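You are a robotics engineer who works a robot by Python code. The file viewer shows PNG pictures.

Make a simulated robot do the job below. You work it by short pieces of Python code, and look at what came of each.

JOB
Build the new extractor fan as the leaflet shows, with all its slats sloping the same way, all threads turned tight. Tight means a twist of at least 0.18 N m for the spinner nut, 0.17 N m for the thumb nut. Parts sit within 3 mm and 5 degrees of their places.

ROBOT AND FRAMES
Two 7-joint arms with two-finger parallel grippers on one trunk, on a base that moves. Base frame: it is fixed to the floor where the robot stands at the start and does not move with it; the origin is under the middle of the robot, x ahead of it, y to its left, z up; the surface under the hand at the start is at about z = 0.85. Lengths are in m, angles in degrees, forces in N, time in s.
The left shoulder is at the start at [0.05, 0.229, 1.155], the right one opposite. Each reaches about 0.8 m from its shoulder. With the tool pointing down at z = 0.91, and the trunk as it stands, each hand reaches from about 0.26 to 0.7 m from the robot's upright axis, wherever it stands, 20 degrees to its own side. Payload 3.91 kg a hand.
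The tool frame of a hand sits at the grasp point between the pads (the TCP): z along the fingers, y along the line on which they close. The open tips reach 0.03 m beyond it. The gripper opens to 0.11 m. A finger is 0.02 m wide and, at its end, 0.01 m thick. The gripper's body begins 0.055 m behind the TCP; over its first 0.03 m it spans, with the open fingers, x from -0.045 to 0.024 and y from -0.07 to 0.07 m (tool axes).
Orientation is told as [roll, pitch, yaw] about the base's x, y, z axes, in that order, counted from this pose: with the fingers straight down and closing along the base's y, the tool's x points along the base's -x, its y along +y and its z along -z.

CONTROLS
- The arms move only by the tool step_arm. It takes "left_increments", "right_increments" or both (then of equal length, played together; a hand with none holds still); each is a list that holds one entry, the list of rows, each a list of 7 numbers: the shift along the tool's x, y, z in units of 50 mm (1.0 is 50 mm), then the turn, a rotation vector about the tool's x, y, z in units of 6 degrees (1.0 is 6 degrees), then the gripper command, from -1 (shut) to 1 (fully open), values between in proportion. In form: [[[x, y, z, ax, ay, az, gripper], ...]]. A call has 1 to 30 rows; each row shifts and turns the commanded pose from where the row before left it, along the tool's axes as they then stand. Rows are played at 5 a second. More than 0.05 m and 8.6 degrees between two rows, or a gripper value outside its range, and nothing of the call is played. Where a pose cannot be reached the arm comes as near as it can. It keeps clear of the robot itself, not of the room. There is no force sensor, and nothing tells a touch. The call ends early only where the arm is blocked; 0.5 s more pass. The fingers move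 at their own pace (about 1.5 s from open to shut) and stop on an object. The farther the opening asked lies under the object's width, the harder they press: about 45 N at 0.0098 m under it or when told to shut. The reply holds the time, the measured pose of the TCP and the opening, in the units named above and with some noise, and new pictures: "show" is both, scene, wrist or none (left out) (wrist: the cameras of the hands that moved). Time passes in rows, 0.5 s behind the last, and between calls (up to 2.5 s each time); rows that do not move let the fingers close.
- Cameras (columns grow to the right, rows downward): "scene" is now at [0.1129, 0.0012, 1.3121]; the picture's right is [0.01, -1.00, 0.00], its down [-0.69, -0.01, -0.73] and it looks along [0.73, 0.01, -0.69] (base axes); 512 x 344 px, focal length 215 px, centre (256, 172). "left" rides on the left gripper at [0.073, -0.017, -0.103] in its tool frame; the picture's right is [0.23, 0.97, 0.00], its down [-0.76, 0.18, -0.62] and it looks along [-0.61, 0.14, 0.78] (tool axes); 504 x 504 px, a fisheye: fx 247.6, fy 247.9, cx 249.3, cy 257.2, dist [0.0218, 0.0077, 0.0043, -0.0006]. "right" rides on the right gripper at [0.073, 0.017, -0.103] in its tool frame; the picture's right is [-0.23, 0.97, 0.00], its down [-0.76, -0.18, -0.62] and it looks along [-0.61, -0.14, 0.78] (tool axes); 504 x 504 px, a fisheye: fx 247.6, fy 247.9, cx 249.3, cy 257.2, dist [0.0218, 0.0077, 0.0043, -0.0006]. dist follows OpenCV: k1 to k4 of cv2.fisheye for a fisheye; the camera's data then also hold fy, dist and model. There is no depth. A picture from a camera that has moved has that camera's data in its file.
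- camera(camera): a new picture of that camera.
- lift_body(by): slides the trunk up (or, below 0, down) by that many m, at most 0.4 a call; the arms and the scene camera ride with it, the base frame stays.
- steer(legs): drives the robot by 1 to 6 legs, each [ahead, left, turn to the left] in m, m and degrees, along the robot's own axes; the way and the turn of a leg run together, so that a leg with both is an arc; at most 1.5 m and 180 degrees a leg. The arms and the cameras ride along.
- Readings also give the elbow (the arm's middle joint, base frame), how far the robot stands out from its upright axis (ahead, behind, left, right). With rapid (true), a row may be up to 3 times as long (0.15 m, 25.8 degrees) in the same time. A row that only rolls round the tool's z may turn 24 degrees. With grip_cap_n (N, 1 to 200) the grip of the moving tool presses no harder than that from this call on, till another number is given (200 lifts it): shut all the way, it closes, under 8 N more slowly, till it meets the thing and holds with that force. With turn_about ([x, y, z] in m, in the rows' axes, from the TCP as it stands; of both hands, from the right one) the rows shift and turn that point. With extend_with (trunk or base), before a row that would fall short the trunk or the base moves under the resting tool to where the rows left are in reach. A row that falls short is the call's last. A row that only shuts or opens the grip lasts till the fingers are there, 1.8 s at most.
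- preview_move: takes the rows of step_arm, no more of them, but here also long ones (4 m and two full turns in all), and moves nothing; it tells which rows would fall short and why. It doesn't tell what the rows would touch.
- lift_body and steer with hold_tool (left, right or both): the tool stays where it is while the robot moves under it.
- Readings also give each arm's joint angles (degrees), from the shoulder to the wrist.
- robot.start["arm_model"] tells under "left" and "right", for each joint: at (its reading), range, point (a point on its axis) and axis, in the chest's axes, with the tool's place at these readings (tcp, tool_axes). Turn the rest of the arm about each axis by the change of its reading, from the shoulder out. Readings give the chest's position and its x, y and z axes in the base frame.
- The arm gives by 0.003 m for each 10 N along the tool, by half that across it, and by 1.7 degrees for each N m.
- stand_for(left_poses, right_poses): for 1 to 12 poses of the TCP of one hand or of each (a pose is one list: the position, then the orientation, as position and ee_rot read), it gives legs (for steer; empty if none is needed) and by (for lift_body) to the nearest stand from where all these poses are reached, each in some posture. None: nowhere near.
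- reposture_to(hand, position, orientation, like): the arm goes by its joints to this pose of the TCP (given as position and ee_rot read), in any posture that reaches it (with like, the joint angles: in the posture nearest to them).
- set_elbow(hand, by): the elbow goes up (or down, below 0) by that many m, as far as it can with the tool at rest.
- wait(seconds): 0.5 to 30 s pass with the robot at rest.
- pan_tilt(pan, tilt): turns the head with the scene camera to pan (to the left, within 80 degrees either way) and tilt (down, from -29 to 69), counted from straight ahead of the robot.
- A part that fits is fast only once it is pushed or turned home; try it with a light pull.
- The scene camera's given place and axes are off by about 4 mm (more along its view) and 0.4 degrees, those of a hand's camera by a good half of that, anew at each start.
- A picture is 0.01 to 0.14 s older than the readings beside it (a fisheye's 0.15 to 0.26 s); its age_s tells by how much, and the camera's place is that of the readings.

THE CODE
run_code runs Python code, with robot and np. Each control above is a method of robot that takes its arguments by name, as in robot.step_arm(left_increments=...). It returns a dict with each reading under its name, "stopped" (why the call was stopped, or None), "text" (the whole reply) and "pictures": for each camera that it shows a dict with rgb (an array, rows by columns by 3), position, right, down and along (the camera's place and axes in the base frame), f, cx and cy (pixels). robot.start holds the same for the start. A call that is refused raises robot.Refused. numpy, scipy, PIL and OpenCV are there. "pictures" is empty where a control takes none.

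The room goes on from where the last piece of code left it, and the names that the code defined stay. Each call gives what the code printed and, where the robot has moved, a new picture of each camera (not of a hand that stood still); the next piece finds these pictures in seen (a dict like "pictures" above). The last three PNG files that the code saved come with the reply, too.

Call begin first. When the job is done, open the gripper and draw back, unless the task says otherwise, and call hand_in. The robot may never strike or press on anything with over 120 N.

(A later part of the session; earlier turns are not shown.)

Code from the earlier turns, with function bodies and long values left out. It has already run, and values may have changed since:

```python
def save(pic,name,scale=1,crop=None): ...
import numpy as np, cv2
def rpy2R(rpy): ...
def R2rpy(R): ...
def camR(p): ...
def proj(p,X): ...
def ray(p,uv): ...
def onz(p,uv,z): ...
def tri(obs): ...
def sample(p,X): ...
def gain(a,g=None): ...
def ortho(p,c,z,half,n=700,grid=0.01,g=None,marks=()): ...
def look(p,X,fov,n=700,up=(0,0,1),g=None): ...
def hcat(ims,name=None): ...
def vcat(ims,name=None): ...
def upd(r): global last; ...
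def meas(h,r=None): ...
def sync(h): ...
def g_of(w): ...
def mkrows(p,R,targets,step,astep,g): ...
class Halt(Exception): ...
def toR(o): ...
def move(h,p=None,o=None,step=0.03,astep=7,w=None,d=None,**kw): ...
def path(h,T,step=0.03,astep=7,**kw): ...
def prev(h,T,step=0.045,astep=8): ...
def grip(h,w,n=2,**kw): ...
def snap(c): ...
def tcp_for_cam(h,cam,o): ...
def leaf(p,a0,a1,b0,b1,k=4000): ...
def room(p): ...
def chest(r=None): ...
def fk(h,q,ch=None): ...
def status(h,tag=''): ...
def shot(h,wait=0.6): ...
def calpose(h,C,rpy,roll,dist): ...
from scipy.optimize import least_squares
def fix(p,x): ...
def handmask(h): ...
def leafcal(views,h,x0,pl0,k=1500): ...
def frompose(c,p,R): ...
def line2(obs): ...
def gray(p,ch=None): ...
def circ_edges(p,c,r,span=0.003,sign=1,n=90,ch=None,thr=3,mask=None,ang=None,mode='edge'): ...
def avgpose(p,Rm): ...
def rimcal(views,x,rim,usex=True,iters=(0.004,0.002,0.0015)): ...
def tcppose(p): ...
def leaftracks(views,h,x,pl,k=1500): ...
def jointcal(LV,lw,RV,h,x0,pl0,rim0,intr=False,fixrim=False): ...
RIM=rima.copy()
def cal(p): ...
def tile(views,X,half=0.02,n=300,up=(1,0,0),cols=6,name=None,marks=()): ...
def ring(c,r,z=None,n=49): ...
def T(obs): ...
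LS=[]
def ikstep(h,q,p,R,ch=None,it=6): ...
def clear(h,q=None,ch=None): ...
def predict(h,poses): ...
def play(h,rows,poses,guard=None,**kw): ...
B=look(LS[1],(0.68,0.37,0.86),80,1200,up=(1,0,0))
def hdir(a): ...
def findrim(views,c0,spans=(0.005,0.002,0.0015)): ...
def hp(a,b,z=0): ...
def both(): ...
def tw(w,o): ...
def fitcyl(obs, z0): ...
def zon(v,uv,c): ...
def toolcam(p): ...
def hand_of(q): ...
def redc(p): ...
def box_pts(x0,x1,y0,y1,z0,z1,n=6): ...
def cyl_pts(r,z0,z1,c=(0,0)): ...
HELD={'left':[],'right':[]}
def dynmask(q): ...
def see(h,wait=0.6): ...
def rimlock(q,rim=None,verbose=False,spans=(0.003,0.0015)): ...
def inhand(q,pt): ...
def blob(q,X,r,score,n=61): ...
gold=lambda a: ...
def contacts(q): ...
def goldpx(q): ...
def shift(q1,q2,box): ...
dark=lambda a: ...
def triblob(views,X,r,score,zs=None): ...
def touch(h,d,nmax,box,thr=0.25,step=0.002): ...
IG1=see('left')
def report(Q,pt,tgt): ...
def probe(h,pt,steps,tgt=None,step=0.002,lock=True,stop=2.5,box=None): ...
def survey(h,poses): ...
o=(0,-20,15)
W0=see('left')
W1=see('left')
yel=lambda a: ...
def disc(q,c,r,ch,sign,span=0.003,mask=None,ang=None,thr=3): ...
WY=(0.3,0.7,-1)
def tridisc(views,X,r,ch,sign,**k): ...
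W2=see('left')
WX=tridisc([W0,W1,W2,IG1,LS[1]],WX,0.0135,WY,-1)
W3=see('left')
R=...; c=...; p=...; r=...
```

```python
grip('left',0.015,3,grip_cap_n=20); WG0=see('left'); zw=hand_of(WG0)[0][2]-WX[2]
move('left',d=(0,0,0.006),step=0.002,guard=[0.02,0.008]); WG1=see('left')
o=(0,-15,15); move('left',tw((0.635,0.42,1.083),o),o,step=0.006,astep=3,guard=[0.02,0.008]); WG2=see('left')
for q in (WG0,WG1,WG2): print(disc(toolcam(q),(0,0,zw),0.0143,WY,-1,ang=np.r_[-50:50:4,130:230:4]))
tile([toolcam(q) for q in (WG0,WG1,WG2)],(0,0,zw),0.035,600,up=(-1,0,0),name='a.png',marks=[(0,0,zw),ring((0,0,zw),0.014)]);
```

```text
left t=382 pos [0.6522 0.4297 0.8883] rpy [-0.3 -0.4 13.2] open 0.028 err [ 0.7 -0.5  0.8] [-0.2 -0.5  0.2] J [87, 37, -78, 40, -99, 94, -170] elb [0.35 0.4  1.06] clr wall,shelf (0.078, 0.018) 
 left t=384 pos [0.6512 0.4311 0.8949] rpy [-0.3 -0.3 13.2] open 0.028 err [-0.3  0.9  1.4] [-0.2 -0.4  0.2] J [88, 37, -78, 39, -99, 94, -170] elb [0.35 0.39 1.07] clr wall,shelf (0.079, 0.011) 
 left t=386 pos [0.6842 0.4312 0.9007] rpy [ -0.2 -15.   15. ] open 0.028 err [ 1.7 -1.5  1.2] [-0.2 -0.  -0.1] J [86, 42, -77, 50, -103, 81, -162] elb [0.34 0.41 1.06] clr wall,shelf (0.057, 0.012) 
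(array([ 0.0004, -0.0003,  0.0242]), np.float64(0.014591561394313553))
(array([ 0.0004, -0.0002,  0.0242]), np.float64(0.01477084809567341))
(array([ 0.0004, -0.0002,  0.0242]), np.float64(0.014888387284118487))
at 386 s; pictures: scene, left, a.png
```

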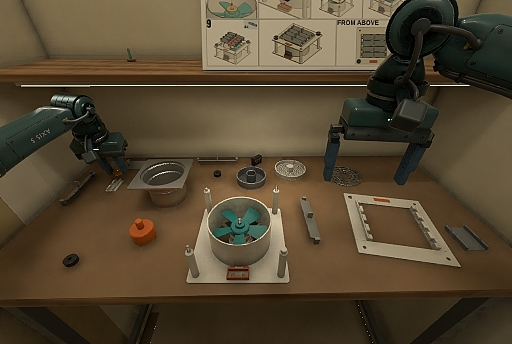

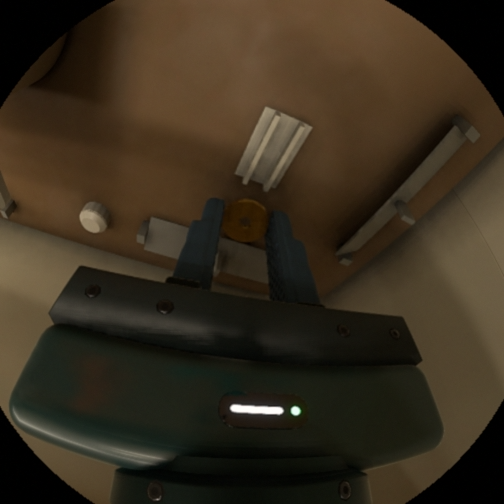

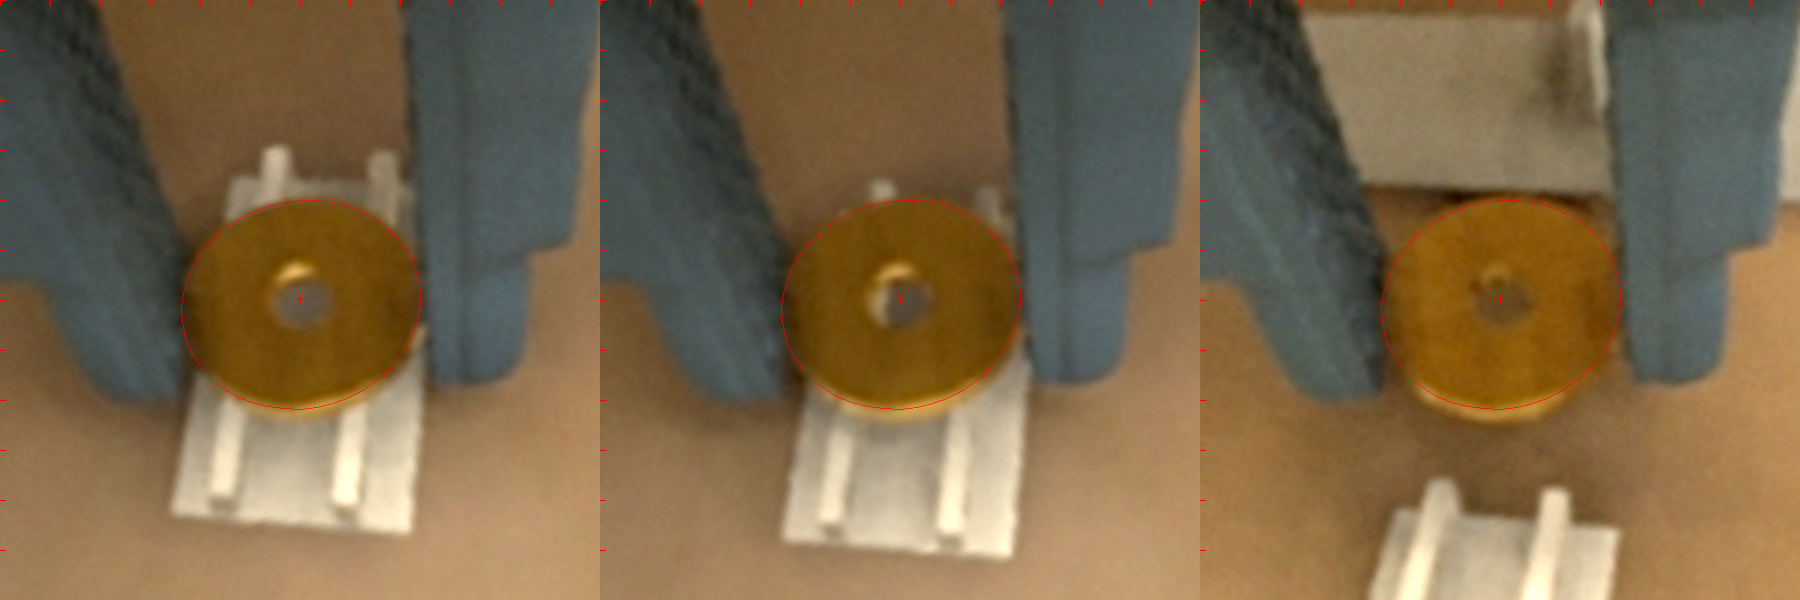

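```python
o=(0,-24,15); move('left',tw((0.615,0.41,1.083),o),o,step=0.008,astep=3,guard=[0.02,0.008]); WG3=see('left')
upd(robot.steer(legs=[[-0.115,0,0]])); both()
move('left',(0.52,0.38,0.99),(0,-5,20),step=0.02,quiet=True)
move('left',(0.50,0.15,1.0),(0,0,15),step=0.03,quiet=True)
wh=np.array([0.0004,-0.0002,zw]); HELD['left']=[cyl_pts(0.016,zw-0.002,zw+0.002)]
move('left',hp(0,0,0.918+0.010+zw),(0,0,10),step=0.02)
Q=rimlock(see('left'),verbose=True); report(Q,wh,hp(0,0,0.918))
print(disc(toolcam(Q),(0,0,zw),0.0143,WY,-1,ang=np.r_[-50:50:4,130:230:4]))
tile([Q],hp(0,0,0.918),0.03,700,name='a.png',marks=[hp(0,0,0.918),inhand(Q,wh)]);
```

```text
left t=387 pos [0.6892 0.4289 0.9103] rpy [ -0.2 -24.2  15.3] open 0.028 err [-0.4 -1.1  0.9] [-0.1 -0.2  0.2] J [85, 47, -77, 60, -107, 74, -155] elb [0.32 0.43 1.05] clr wall,shelf (0.037, 0.011) 
 left t=389 pos [0.5775 0.4198 0.9116] rpy [ -0.1 -24.   15.1] open 0.028 err [0. 0. 0.] [0. 0. 0.] J [85, 46, -77, 60, -107, 74, -156] elb [0.2  0.42 1.05] clr wall,shelf (0.038, 0.081) 
 right t=389 pos [ 0.3947 -0.1871  1.0491] rpy [ 0.1  0.  -0.3] open 0.1094 err [0. 0. 0.] [0. 0. 0.] J [111, 44, -86, 103, -70, 105, -113] elb [ 0.26 -0.44  1.16] clr wall,shelf (0.055, 0.233) 
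base [-0.0379, -0.0359, 4.2] chest [-0.0393, -0.0351, 1.0708] [0.673, 0.295, 0.505, 0.492] {} None
 left t=395 pos [0.4964 0.0394 0.9504] rpy [ 0.  -0.1 10.2] open 0.028 err [ 0.1  0.3 -1.8] [ 0.  -0.1  0.2] J [94, 11, -84, 66, -89, 98, -118] elb [0.29 0.26 1.1 ] clr wall,shelf (0.21, 0.101) 
rimlock shift mm [ 0.67 -0.62  1.15] n 97 med 0.06
part-target mm [ 0.5 -0.8 10. ] rpy [-0.12 -0.09 10.14]
(array([-0.0001, -0.0002,  0.0242]), np.float64(0.014487406693243686))
at 396 s; pictures: scene, right, left, a.png
```

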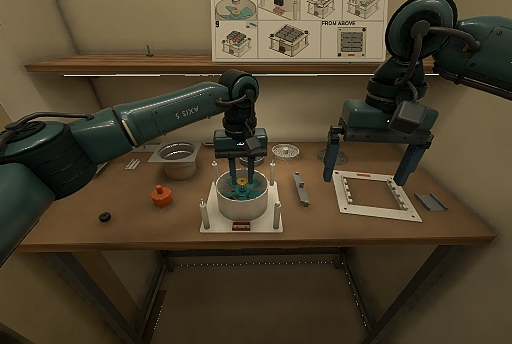

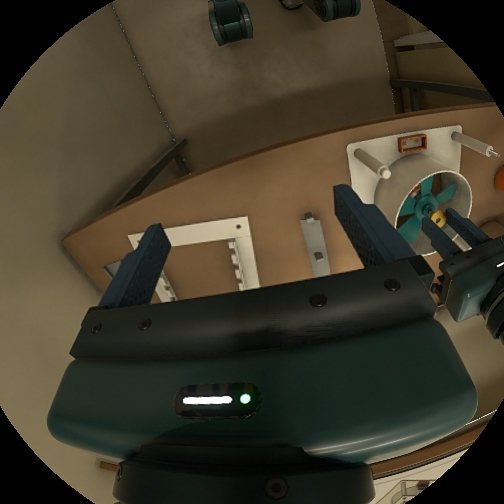

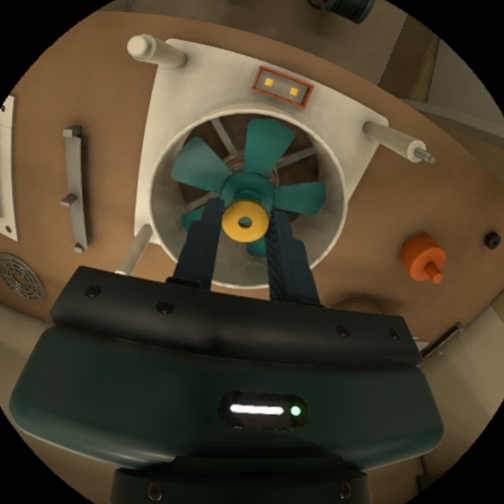

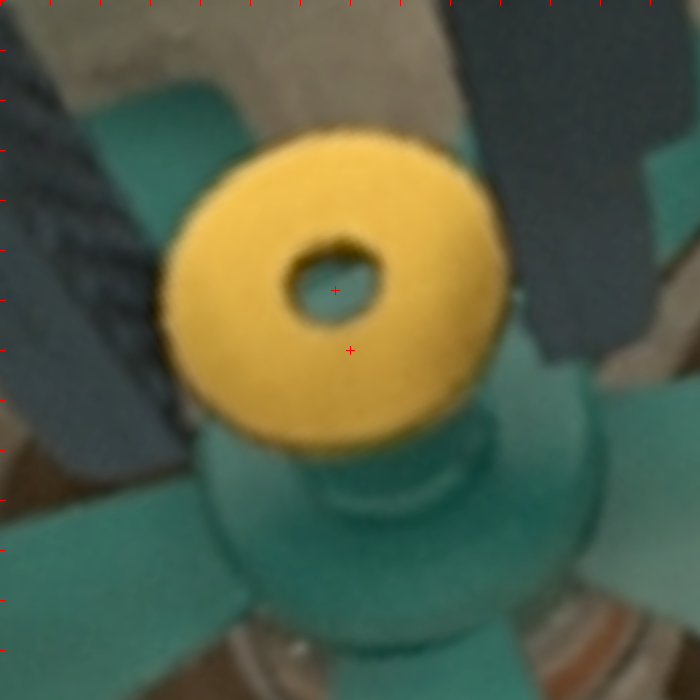

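```python
move('left',d=(-0.0004,0.0008,-0.0065),step=0.002,quiet=True)
Q=rimlock(see('left'),verbose=True); report(Q,wh,hp(0,0,0.918))
tile([Q],hp(0,0,0.918),0.02,700,name='a.png',marks=[hp(0,0,0.918),inhand(Q,wh)]);
```

```text
rimlock shift mm [ 0.34 -0.47  1.19] n 97 med 0.07
part-target mm [ 0.5 -0.7  4.3] rpy [-0.13 -0.04 10.18]
at 398 s; pictures: scene, left, a.png
```

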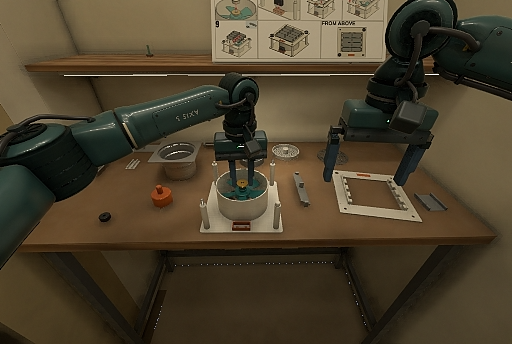

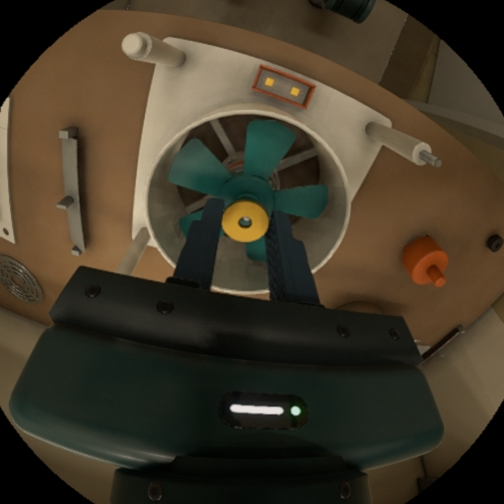

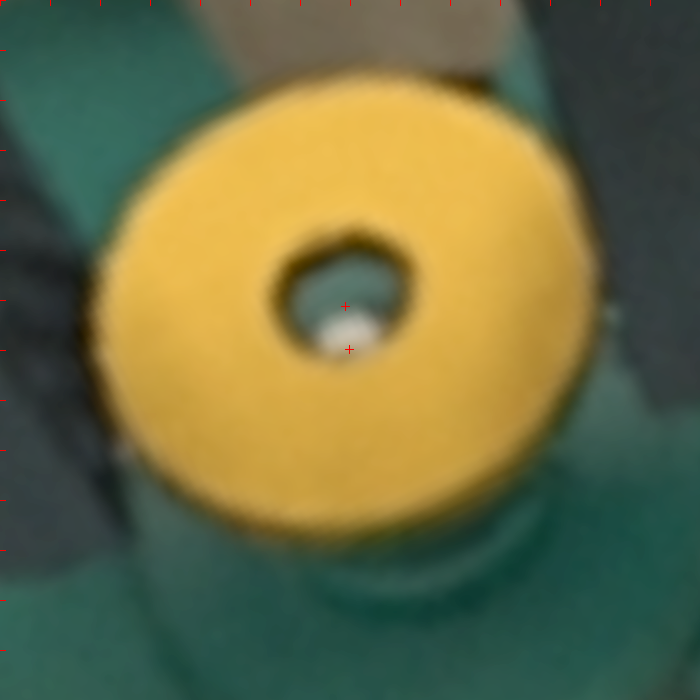

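```python
move('left',d=(-0.0005,0.0006,-0.0015),step=0.002,quiet=True)
Q=probe('left',wh,[(0,0,-0.002)]*3,stop=2.5); Qm=Q
Q=probe('left',wh,[(0,0,-0.003)]*2+[(0,0,-0.002)]*4,stop=2.8)
tile([toolcam(Qm),toolcam(Q)],(0,0,zw),0.03,700,up=(-1,0,0),name='a.png',marks=[ring((0,0,zw),0.014)]);
```

```text
cmd z 0.9422 give [ 0.5 -1.2  0.7] part-tgt [-0.8 -0.1] part z 0.9187 rpy [-0.   0.1 10.1] open 0.0279 
cmd z 0.9402 give [ 0.5 -1.3  0.8] part-tgt [-0.7 -0.3] part z 0.9168 rpy [-0.1  0.  10.1] open 0.0279 
cmd z 0.9382 give [ 0.5 -1.4  0.8] part-tgt [-0.7 -0.3] part z 0.9148 rpy [-0.   0.  10.1] open 0.0279 
cmd z 0.9352 give [ 0.4 -1.5  0.6] part-tgt [-0.9 -0.4] part z 0.9116 rpy [-0.   0.1 10.1] open 0.0279 
cmd z 0.9322 give [ 0.3 -1.6  2.5] part-tgt [-0.9 -0.5] part z 0.9105 rpy [-0.1 -0.1 10.1] open 0.0279 
cmd z 0.9302 give [ 0.2 -1.3  4.4] part-tgt [-1.  -0.3] part z 0.9104 rpy [-0.3 -0.2 10.1] open 0.0279
at 405 s; pictures: scene, left, a.png
```

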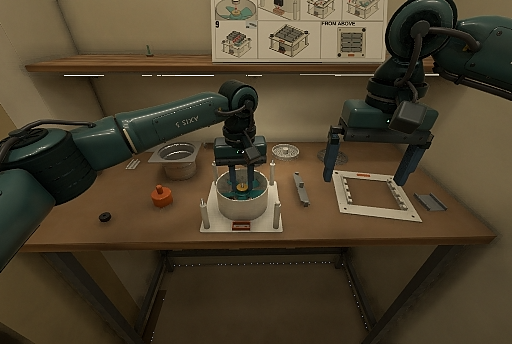

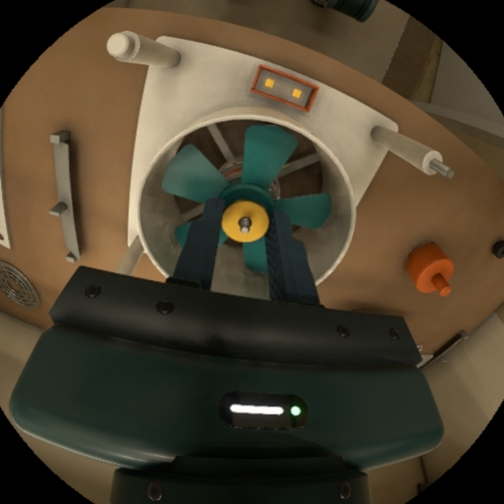

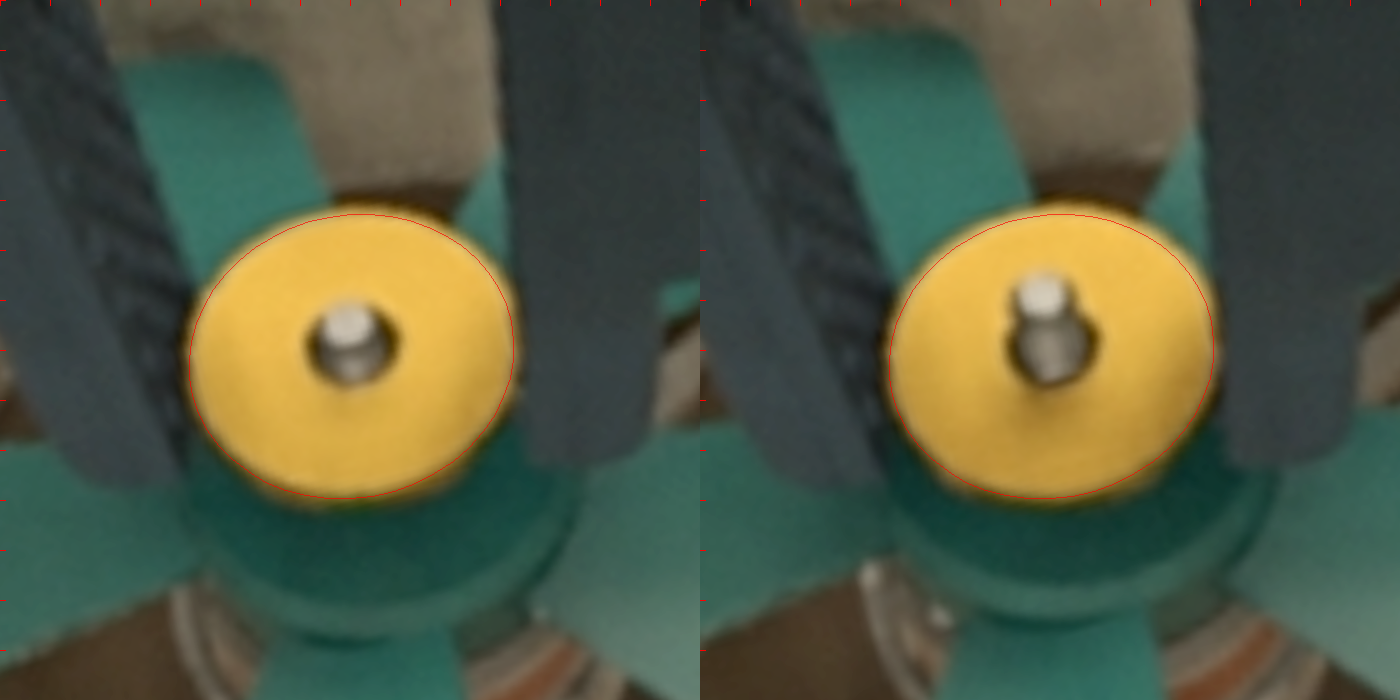

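```python
move('left',d=(0,0,0.0035),step=0.002,quiet=True)
grip('left',0.042,3); HELD['left']=[]
move('left',d=(0,0,0.06),step=0.015,quiet=True)
move('left',(0.50,0.28,1.02),(0,0,10),step=0.03)
move('right',(0.45,-0.05,1.04),(0,0,0),quiet=True)
H5=survey('right',[((0.015,0,0.985),(0,0,5)),((0.02,0,0.99),(0,-42,5)),((0.0,0.015,0.99),(0,-35,-85))])
vs=tile(H5,hp(0,0,0.908),0.025,640,name='a.png',up=(1,0,0),marks=[hp(0,0,0.918)])
vs=tile(H5[1:],hp(0,0,0.908),0.025,800,name='b.png',up=(0,0,1))
```

```text
left t=407 pos [0.4959 0.0402 0.9341] rpy [-0.3 -0.1 10.1] open 0.0417 err [ 0.5 -0.3  0.4] [-0.3 -0.2  0.1] J [93, 12, -84, 68, -90, 96, -118] elb [0.3  0.26 1.09] clr wall,shelf (0.207, 0.103) 
 left t=410 pos [0.5004 0.2794 1.0181] rpy [-0.3  0.  10.1] open 0.0417 err [ 0.4 -0.6 -1.9] [-0.3 -0.1  0.1] J [100, 37, -81, 67, -88, 107, -144] elb [0.23 0.39 1.12] clr wall,shelf (0.077, 0.09) 
PREVIEW: right hand would fall short: row 10, 11, 12 (row 10: joint 2, 6 at its end (1 is at the shoulder); short by 0.002 m and 4.0 degrees; no clear posture reaches the last pose from here; it does with the base 0.1 m ahead and 0.0 to the left; it does with the tool turned by [23.0, -15.0, 12.0] degrees about the base axes; with extend_with the robot looks for a place from which the rows are in reach)
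Traceback (most recent call last):
  File "code70", line 7, in <module>
    H5=survey('right',[((0.015,0,0.985),(0,0,5)),((0.02,0,0.99),(0,-42,5)),((0.0,0.015,0.99),(0,-35,-85))])
  File "code62", line 8, in survey
    move(h,hp(*p),o,astep=8,quiet=True); V.append(see(h))
    ~~~~^^^^^^^^^^^^^^^^^^^^^^^^^^^^^^^
Halt: preview
at 416 s; pictures: scene, right, left
```

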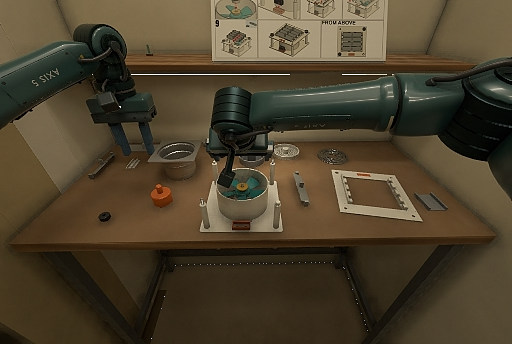

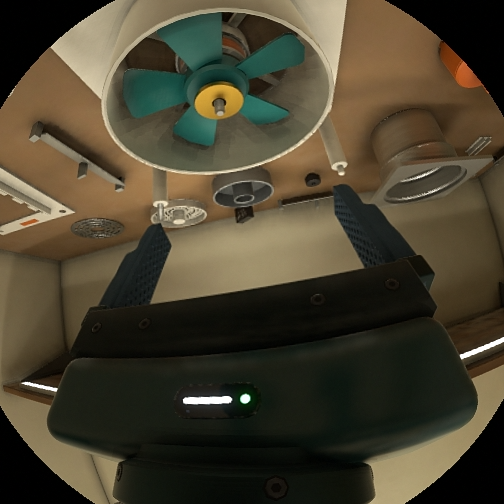

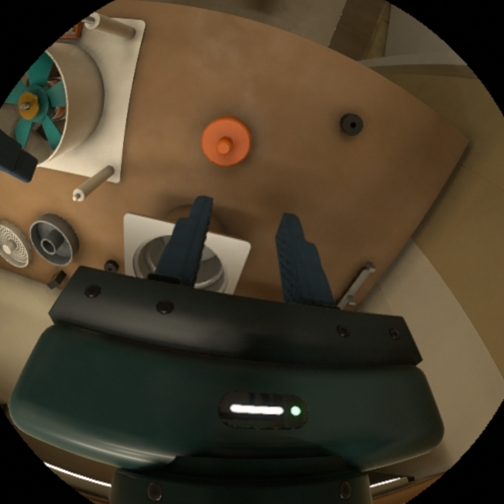

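```python
Hs=see('right')
move('right',hp(0.0,-0.01,0.99),(0,-5,-90),astep=8,quiet=True); Hs2=see('right')
move('right',hp(0.015,0,0.985),(0,0,5),astep=8,quiet=True); Hs3=see('right')
RIM[:2]=findrim([Hs,Hs2,Hs3],RIM); H5=[rimlock(q,verbose=True) for q in (Hs,Hs2,Hs3)]
print(tridisc(H5,hp(0,0,0.909),0.014,WY,-1)-hp(0,0))
vs=tile(H5[:1],hp(0,0,0.905),0.03,900,name='a.png',up=(0,0,1),marks=[hp(0,0,0.918),ring(hp(0,0,0.910),0.014),ring(hp(0,0,0.899),0.0185)])
```

```text
rim [0.4959 0.0394] med 0.61 [90, 90, 90]
rimlock shift mm [ 1.15  0.35 -0.05] n 144 med 0.09
rimlock shift mm [-1.29  0.31  0.09] n 144 med 0.12
rimlock shift mm [-0.04 -0.42  0.16] n 144 med 0.15
[0.4961 0.0397 0.9093] [0.42, 0.3, 0.34] [np.float64(0.0144), np.float64(0.0144), np.float64(0.0144)]
[0.0002 0.0003 0.9093]
at 424 s; pictures: scene, right, a.png
```

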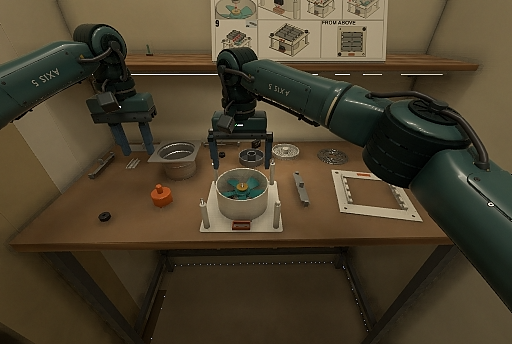

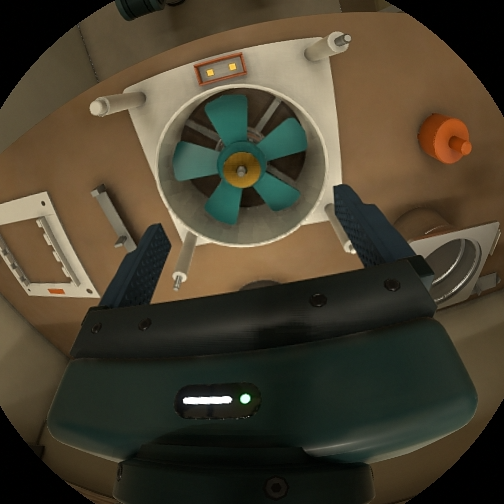

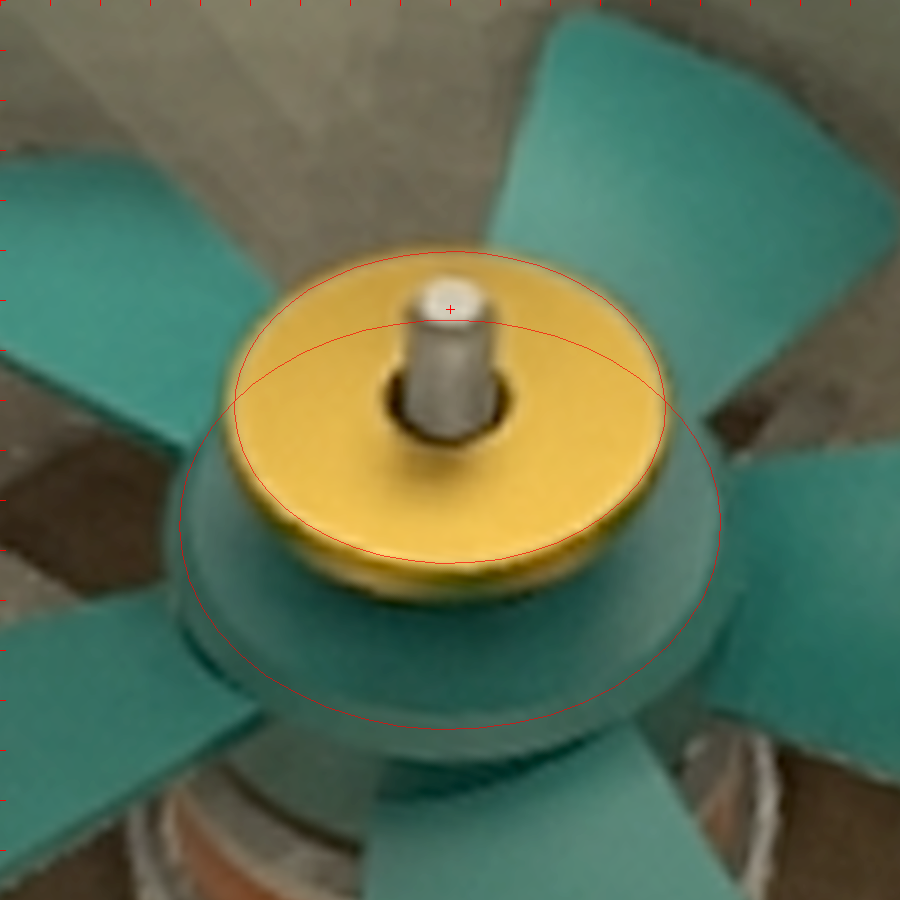

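```python
print('drain',onz(B,[(662,447),(1072,297),(762,805)],0.928))
vs=tile([W2,WG2,WG3],(0.765,0.323,0.858),0.025,600,name='a.png')
move('right',(0.42,-0.08,1.05),(0,0,0),quiet=True)
move('right',(0.29,-0.13,1.07),(0,0,0))
move('left',(0.51,0.36,0.98),(0,0,18),step=0.025,quiet=True)
o=(0,-25,15); move('left',tw((0.505,0.375,1.081),o),o,step=0.015)
```

```text
drain [[0.6818 0.3215 0.928 ]
 [0.6945 0.1952 0.928 ]
 [0.5562 0.3056 0.928 ]]
 right t=427 pos [ 0.2898 -0.1287  1.0703] rpy [ 0.3 -0.5  0. ] open 0.1094 err [-0.2  1.3  0.3] [ 0.3 -0.5  0. ] J [115, 38, -79, 118, -60, 103, -90] elb [ 0.27 -0.42  1.18] clr wall,shelf (0.078, 0.336) 
 left t=430 pos [0.5818 0.3951 0.9063] rpy [ -0.2 -25.   15. ] open 0.0417 err [-0.8 -0.7 -2.5] [-0.2 -0.  -0.1] J [88, 46, -85, 63, -104, 70, -151] elb [0.21 0.42 1.07] clr wall,shelf (0.042, 0.083)
at 430 s; pictures: scene, right, left, a.png
```

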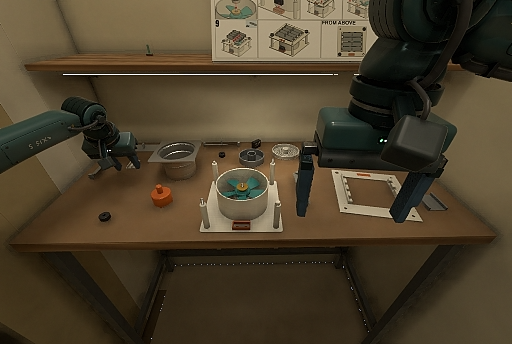

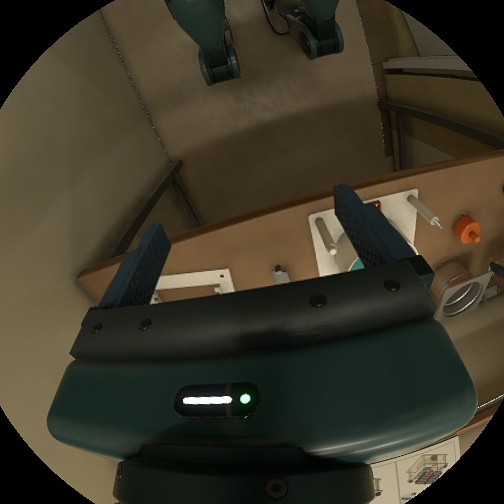

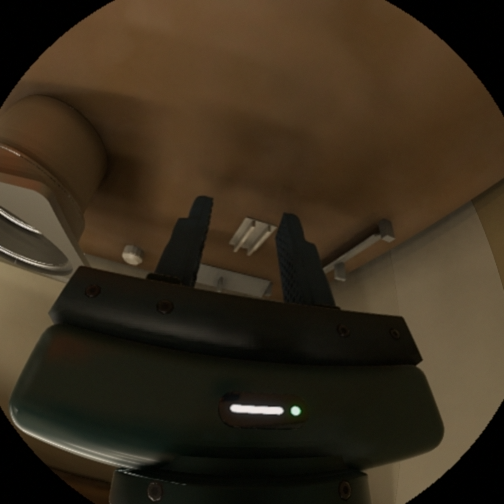

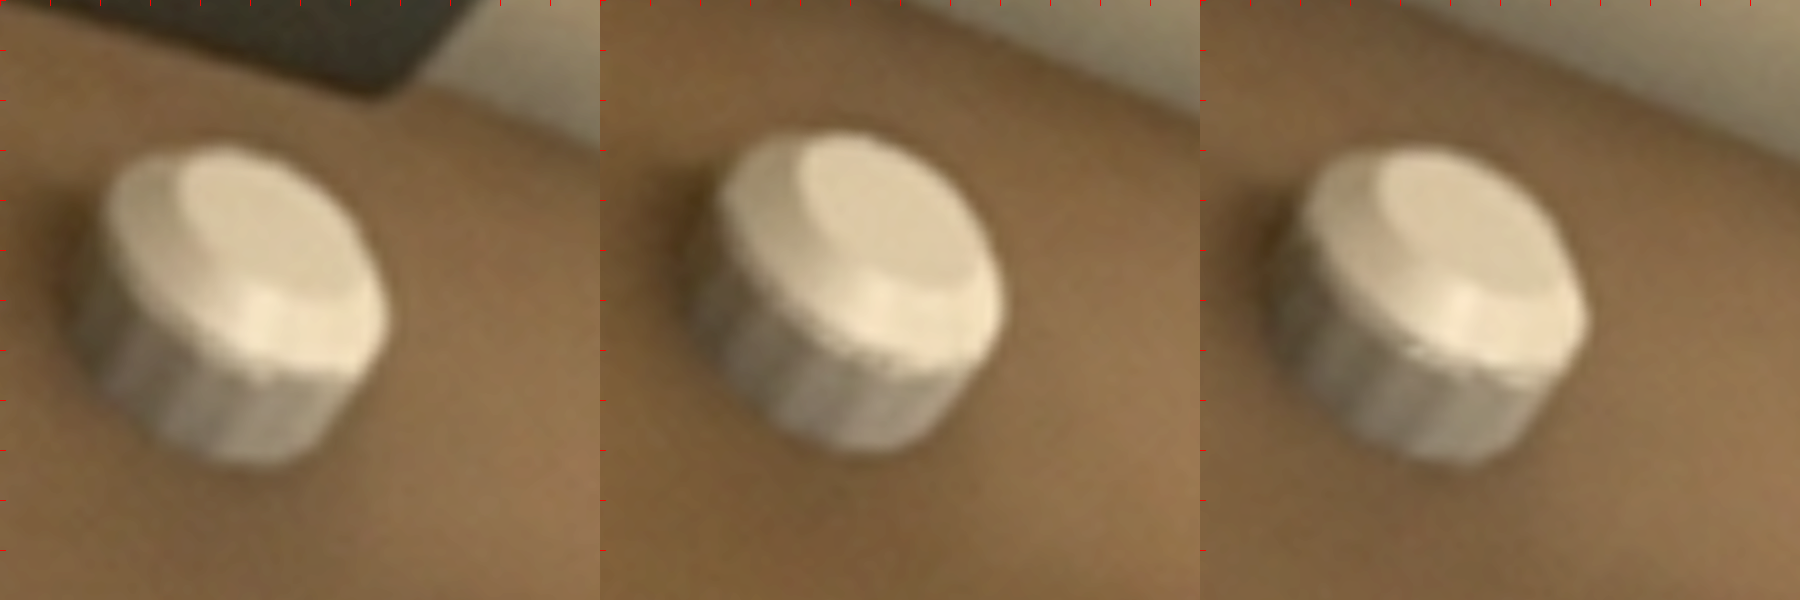

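```python
o=(0,-32,12); move('left',tw((0.49,0.365,1.083),o),o,step=0.015)
upd(robot.steer(legs=[[0.13,-0.012,0]])); both()
S0=see('left')
vs=tile([S0,WG2],(0.755,0.38,0.858),0.09,800,name='a.png')
```

```text
left t=431 pos [0.5883 0.3858 0.9219] rpy [ -0.3 -31.8  12.5] open 0.0417 err [-0.2 -0.1  0. ] [-0.3  0.1  0.3] J [89, 48, -85, 69, -108, 66, -148] elb [0.2  0.43 1.07] clr wall,shelf (0.031, 0.095) 
 left t=433 pos [0.7181 0.3826 0.9216] rpy [ -0.3 -31.8  12.5] open 0.0417 err [0. 0. 0.] [0. 0. 0.] J [89, 48, -85, 69, -108, 66, -148] elb [0.33 0.43 1.07] clr wall,shelf (0.045, 0.012) 
 right t=433 pos [ 0.4205 -0.1312  1.0698] rpy [ 0.2 -0.4  0. ] open 0.1094 err [0. 0. 0.] [0. 0. 0.] J [115, 38, -79, 118, -60, 103, -90] elb [ 0.4  -0.42  1.18] clr wall,shelf (0.064, 0.214) 
base [0.0932, -0.0368, 4.4] chest [0.0896, -0.039, 1.0707] [0.686, 0.295, 0.508, 0.469] {} None
at 433 s; pictures: scene, right, left, a.png
```

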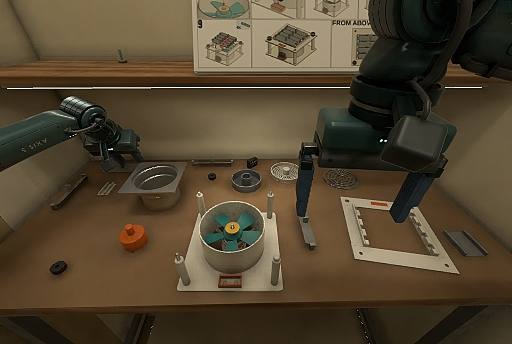

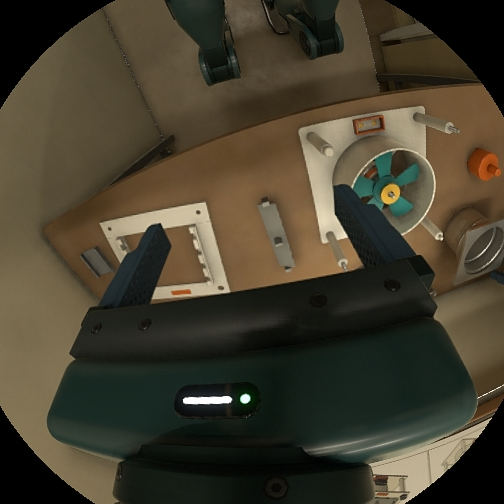

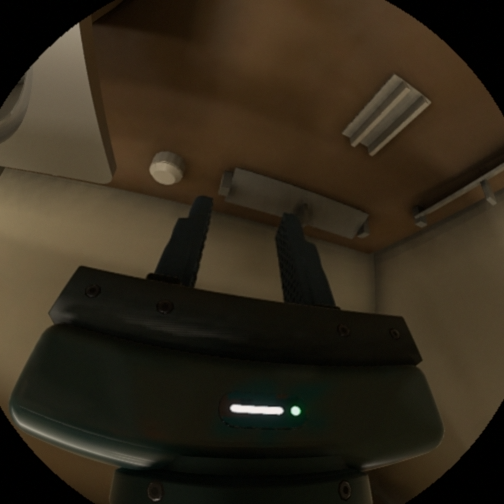

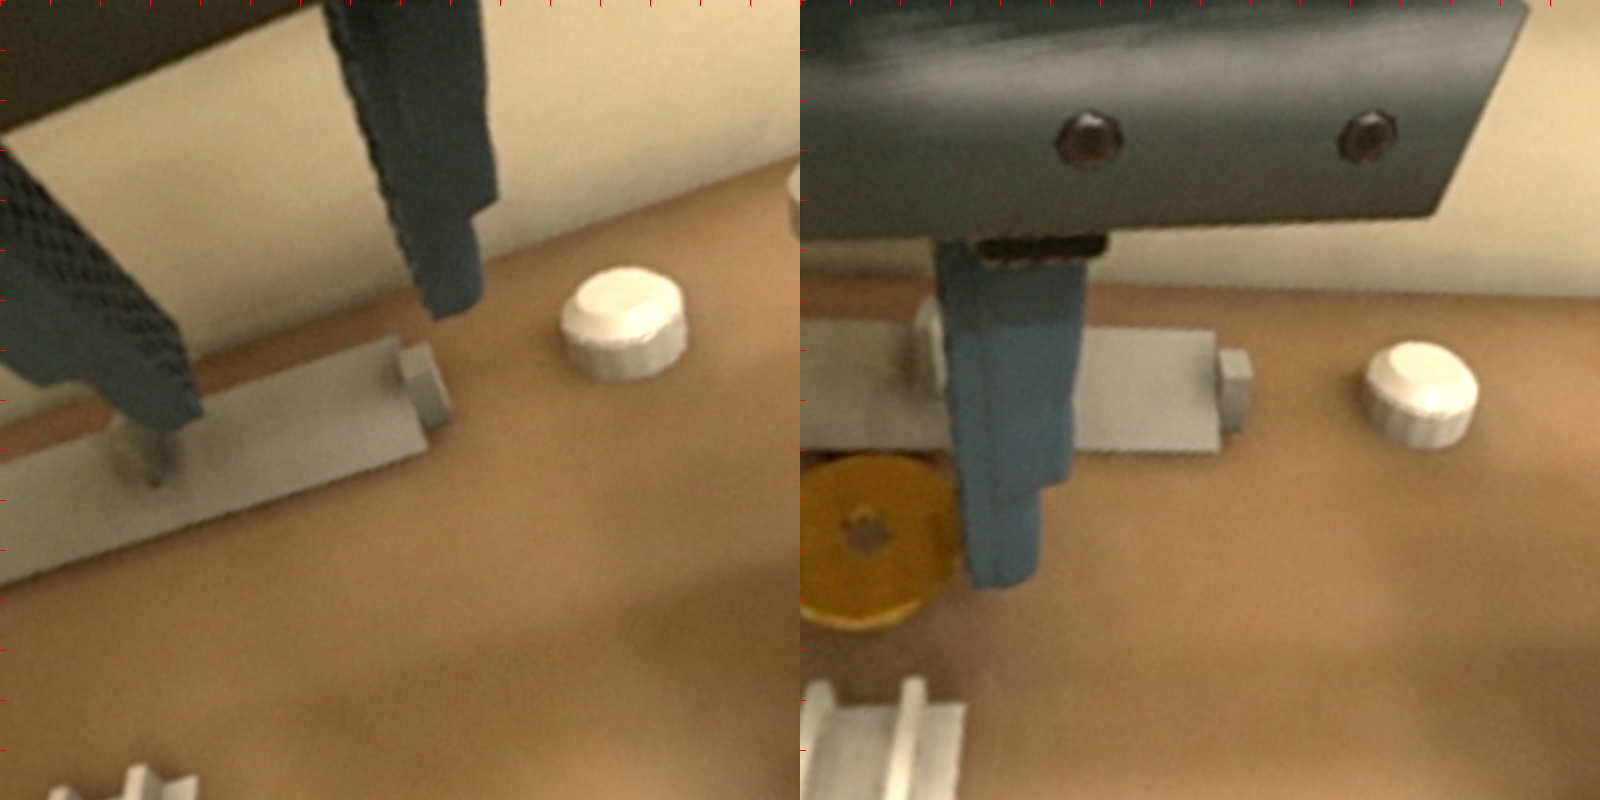

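```python
a,b=vs
SX,e=tri([(a,(629,292)),(b,(616,365)),(B,(683,427))]); print(SX,e)
print('slatB block',tri([(a,(415,356)),(b,(434,361))]),'blade corner',tri([(a,(395,337)),(b,(415,332))]),tri([(a,(427,450)),(b,(419,451))]))
o=(0,-25,12); move('left',(0.752,0.335,0.9105),o,step=0.008,guard=[0.02,0.008])
S1=see('left')
upd(robot.steer(legs=[[0.07,0,0]],hold_tool='left')); both()
vs=tile([S1],SX,0.03,700,name='a.png',marks=[SX])
```

```text
[0.7747 0.3262 0.8582] [8.58, 2.88, 2.63]
slatB block (array([0.7568, 0.3734, 0.8677]), [1.56, 1.54]) blade corner (array([0.7649, 0.3777, 0.8691]), [3.4, 3.4]) (array([0.742 , 0.3755, 0.8537]), [2.75, 2.72])
 left t=436 pos [0.7516 0.3354 0.9101] rpy [  0.2 -25.1  12. ] open 0.0417 err [-0.4  0.4 -0.4] [ 0.2 -0.1  0.1] J [89, 34, -85, 53, -105, 71, -152] elb [0.37 0.37 1.07] clr wall,shelf (0.104, 0.012) 
 left t=438 pos [0.7502 0.3342 0.9108] rpy [  0.2 -25.1  12. ] open 0.0417 err [0. 0. 0.] [0. 0. 0.] J [89, 49, -86, 80, -107, 74, -140] elb [0.39 0.43 1.07] clr wall,shelf (0.043, 0.012) 
 right t=438 pos [ 0.4884 -0.1261  1.07  ] rpy [ 0.2 -0.4  0. ] open 0.1094 err [0. 0. 0.] [0. 0. 0.] J [115, 38, -79, 118, -60, 103, -90] elb [ 0.47 -0.42  1.18] clr wall,shelf (0.065, 0.145) 
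base [0.1602, -0.0302, 4.2] chest [0.1591, -0.0324, 1.071] [0.642, 0.295, 0.511, 0.469] {} None
at 438 s; pictures: scene, right, left, a.png
```

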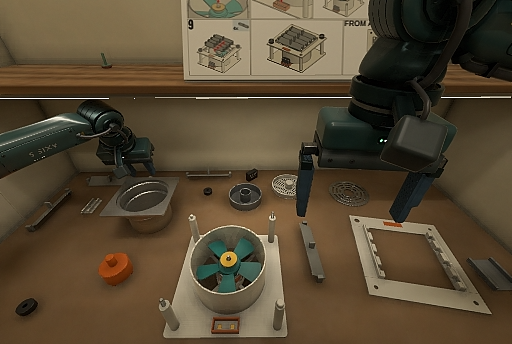

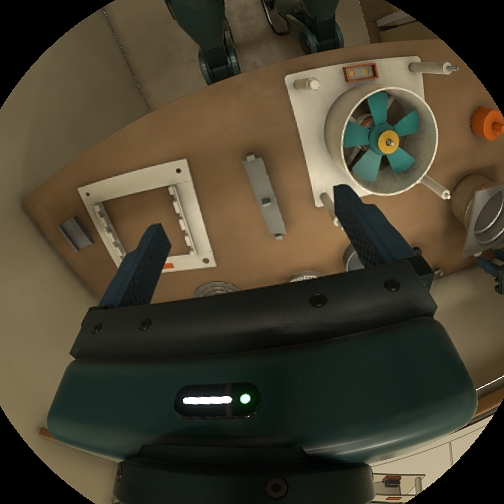

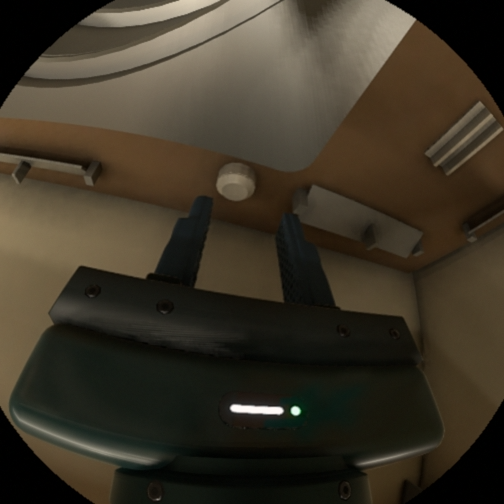

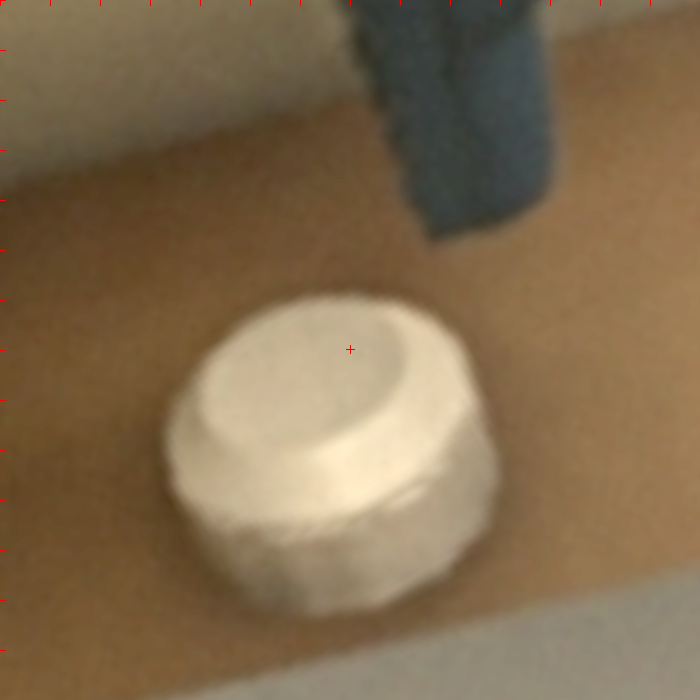

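```python
c1=vs[0]
SX,e=tri([(c1,(302,378)),(a,(629,292)),(b,(616,365))]); print(SX,e)
sz=fitcyl([(c1,(340,612),0.85),(c1,(440,570),0.85),(c1,(255,598),0.85),(c1,(492,500),0.85),(a,(627,379),0.85),(a,(670,366),0.85),(a,(585,371),0.85),(b,(625,446),0.85),(b,(585,435),0.85),(b,(660,437),0.85),(c1,(310,530),0),(c1,(165,450),0),(c1,(420,490),0),(c1,(468,365),0),(a,(562,322),0),(a,(685,305),0),(b,(565,385),0),(b,(678,390),0)],[0.766,0.326,0.013,0.86])
o=(0,-10,10); move('left',(sz[0]-0.003,sz[1],0.897),o,step=0.005,astep=3,guard=[0.02,0.008])
move('left',(sz[0],sz[1],0.891),(0,0,10),step=0.004,astep=3,guard=[0.02,0.008])
S2=see('left')
hcat([ortho(S2,sz,0.861,0.025,700,0.005,marks=[(sz[0],sz[1],0.013)]),ortho(S2,sz,0.85,0.025,700,0.005,marks=[(sz[0],sz[1],0.013)])],'a.png')
```

```text
[0.7671 0.3279 0.8629] [13.09, 12.15, 7.06]
[0.7662 0.328  0.0133 0.8596] [ 0.1 -0.4  0.1 -0.7  0.9  1.4 -0.  -1.1 -1.4 -0.1 -0.3  0.5  0.  -0.9 -0.2  0.8  0.5  0.7]
 left t=440 pos [0.7638 0.3291 0.8962] rpy [ 0.  -9.8 10. ] open 0.0417 err [ 0.6  1.1 -0.8] [-0.   0.2 -0. ] J [89, 37, -86, 58, -97, 84, -154] elb [0.44 0.39 1.07] clr wall,shelf (0.092, 0.012) 
 left t=441 pos [0.7672 0.3294 0.8901] rpy [ 0.   0.3 10.1] open 0.0417 err [ 1.   1.4 -0.9] [-0.1  0.3  0.1] J [90, 27, -86, 37, -93, 93, -164] elb [0.47 0.34 1.07] clr wall,shelf (0.141, 0.015)
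at 442 s; pictures: scene, left, a.png
```

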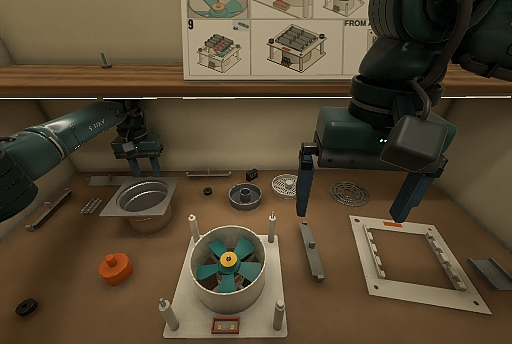

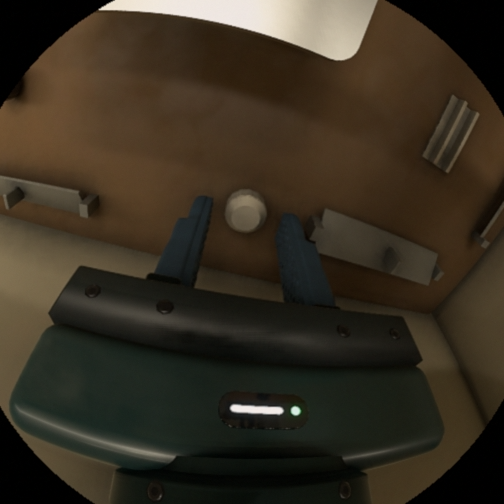

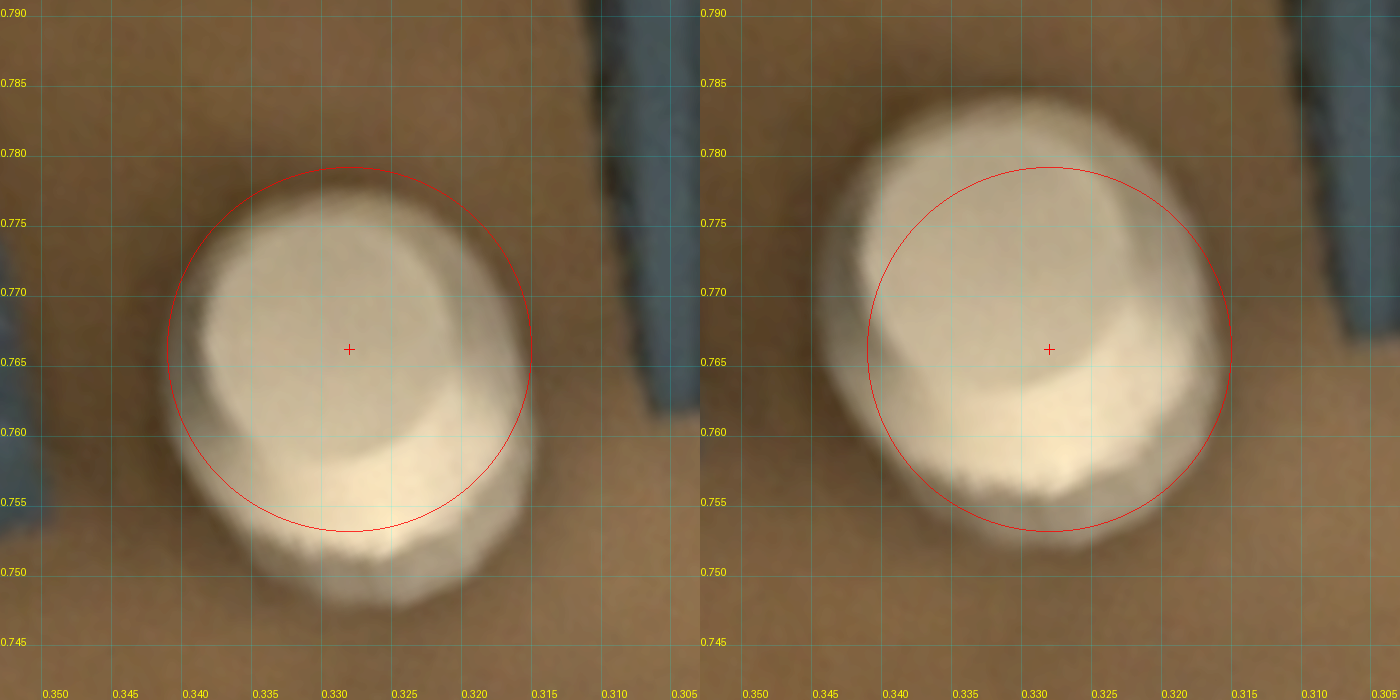

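```python
p,R=hand_of(S2); print(p)
move('left',d=(0.7649-p[0],0.3286-p[1],0.8822-p[2]),o=(0,-0.2,10),step=0.003,w=0.036)
S3=see('left'); print(hand_of(S3)[0])
grip('left',0.012,3,grip_cap_n=30); SG0=see('left'); zs=hand_of(SG0)[0][2]-0.85; print(zs)
move('left',d=(0,0,0.010),step=0.003,guard=[0.02,0.008]); SG1=see('left')
mk=[ring((0,0,zs),0.013),ring((0,0,zs-0.009),0.013),ring((0,0,zs-0.014),0.0088)]
tile([toolcam(q) for q in (S3,SG0,SG1)],(0,0,zs-0.007),0.025,600,up=(-1,0,0),name='a.png',marks=mk);
```

```text
[0.7669 0.3295 0.8901]
 left t=443 pos [0.7643 0.3274 0.883 ] rpy [ 0.  0. 10.] open 0.0363 err [ 0.   0.3 -0.1] [-0.   0.2 -0. ] J [89, 28, -86, 40, -93, 92, -162] elb [0.46 0.35 1.07] clr wall,shelf (0.134, 0.021) 
[0.7644 0.3278 0.8832]
 left t=445 pos [0.7643 0.3271 0.8828] rpy [ 0.  0. 10.] open 0.024 err [ 0.   0.  -0.3] [-0.   0.2 -0. ] J [89, 28, -86, 40, -93, 92, -162] elb [0.46 0.35 1.07] clr wall,shelf (0.135, 0.021) 
0.0332005664587669
 left t=446 pos [0.7648 0.3281 0.8939] rpy [ 0.  0. 10.] open 0.024 err [0.5 1.  0.8] [-0.   0.2 -0. ] J [90, 28, -86, 40, -93, 93, -162] elb [0.47 0.35 1.07] clr wall,shelf (0.134, 0.013)
at 447 s; pictures: scene, left, a.png
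```

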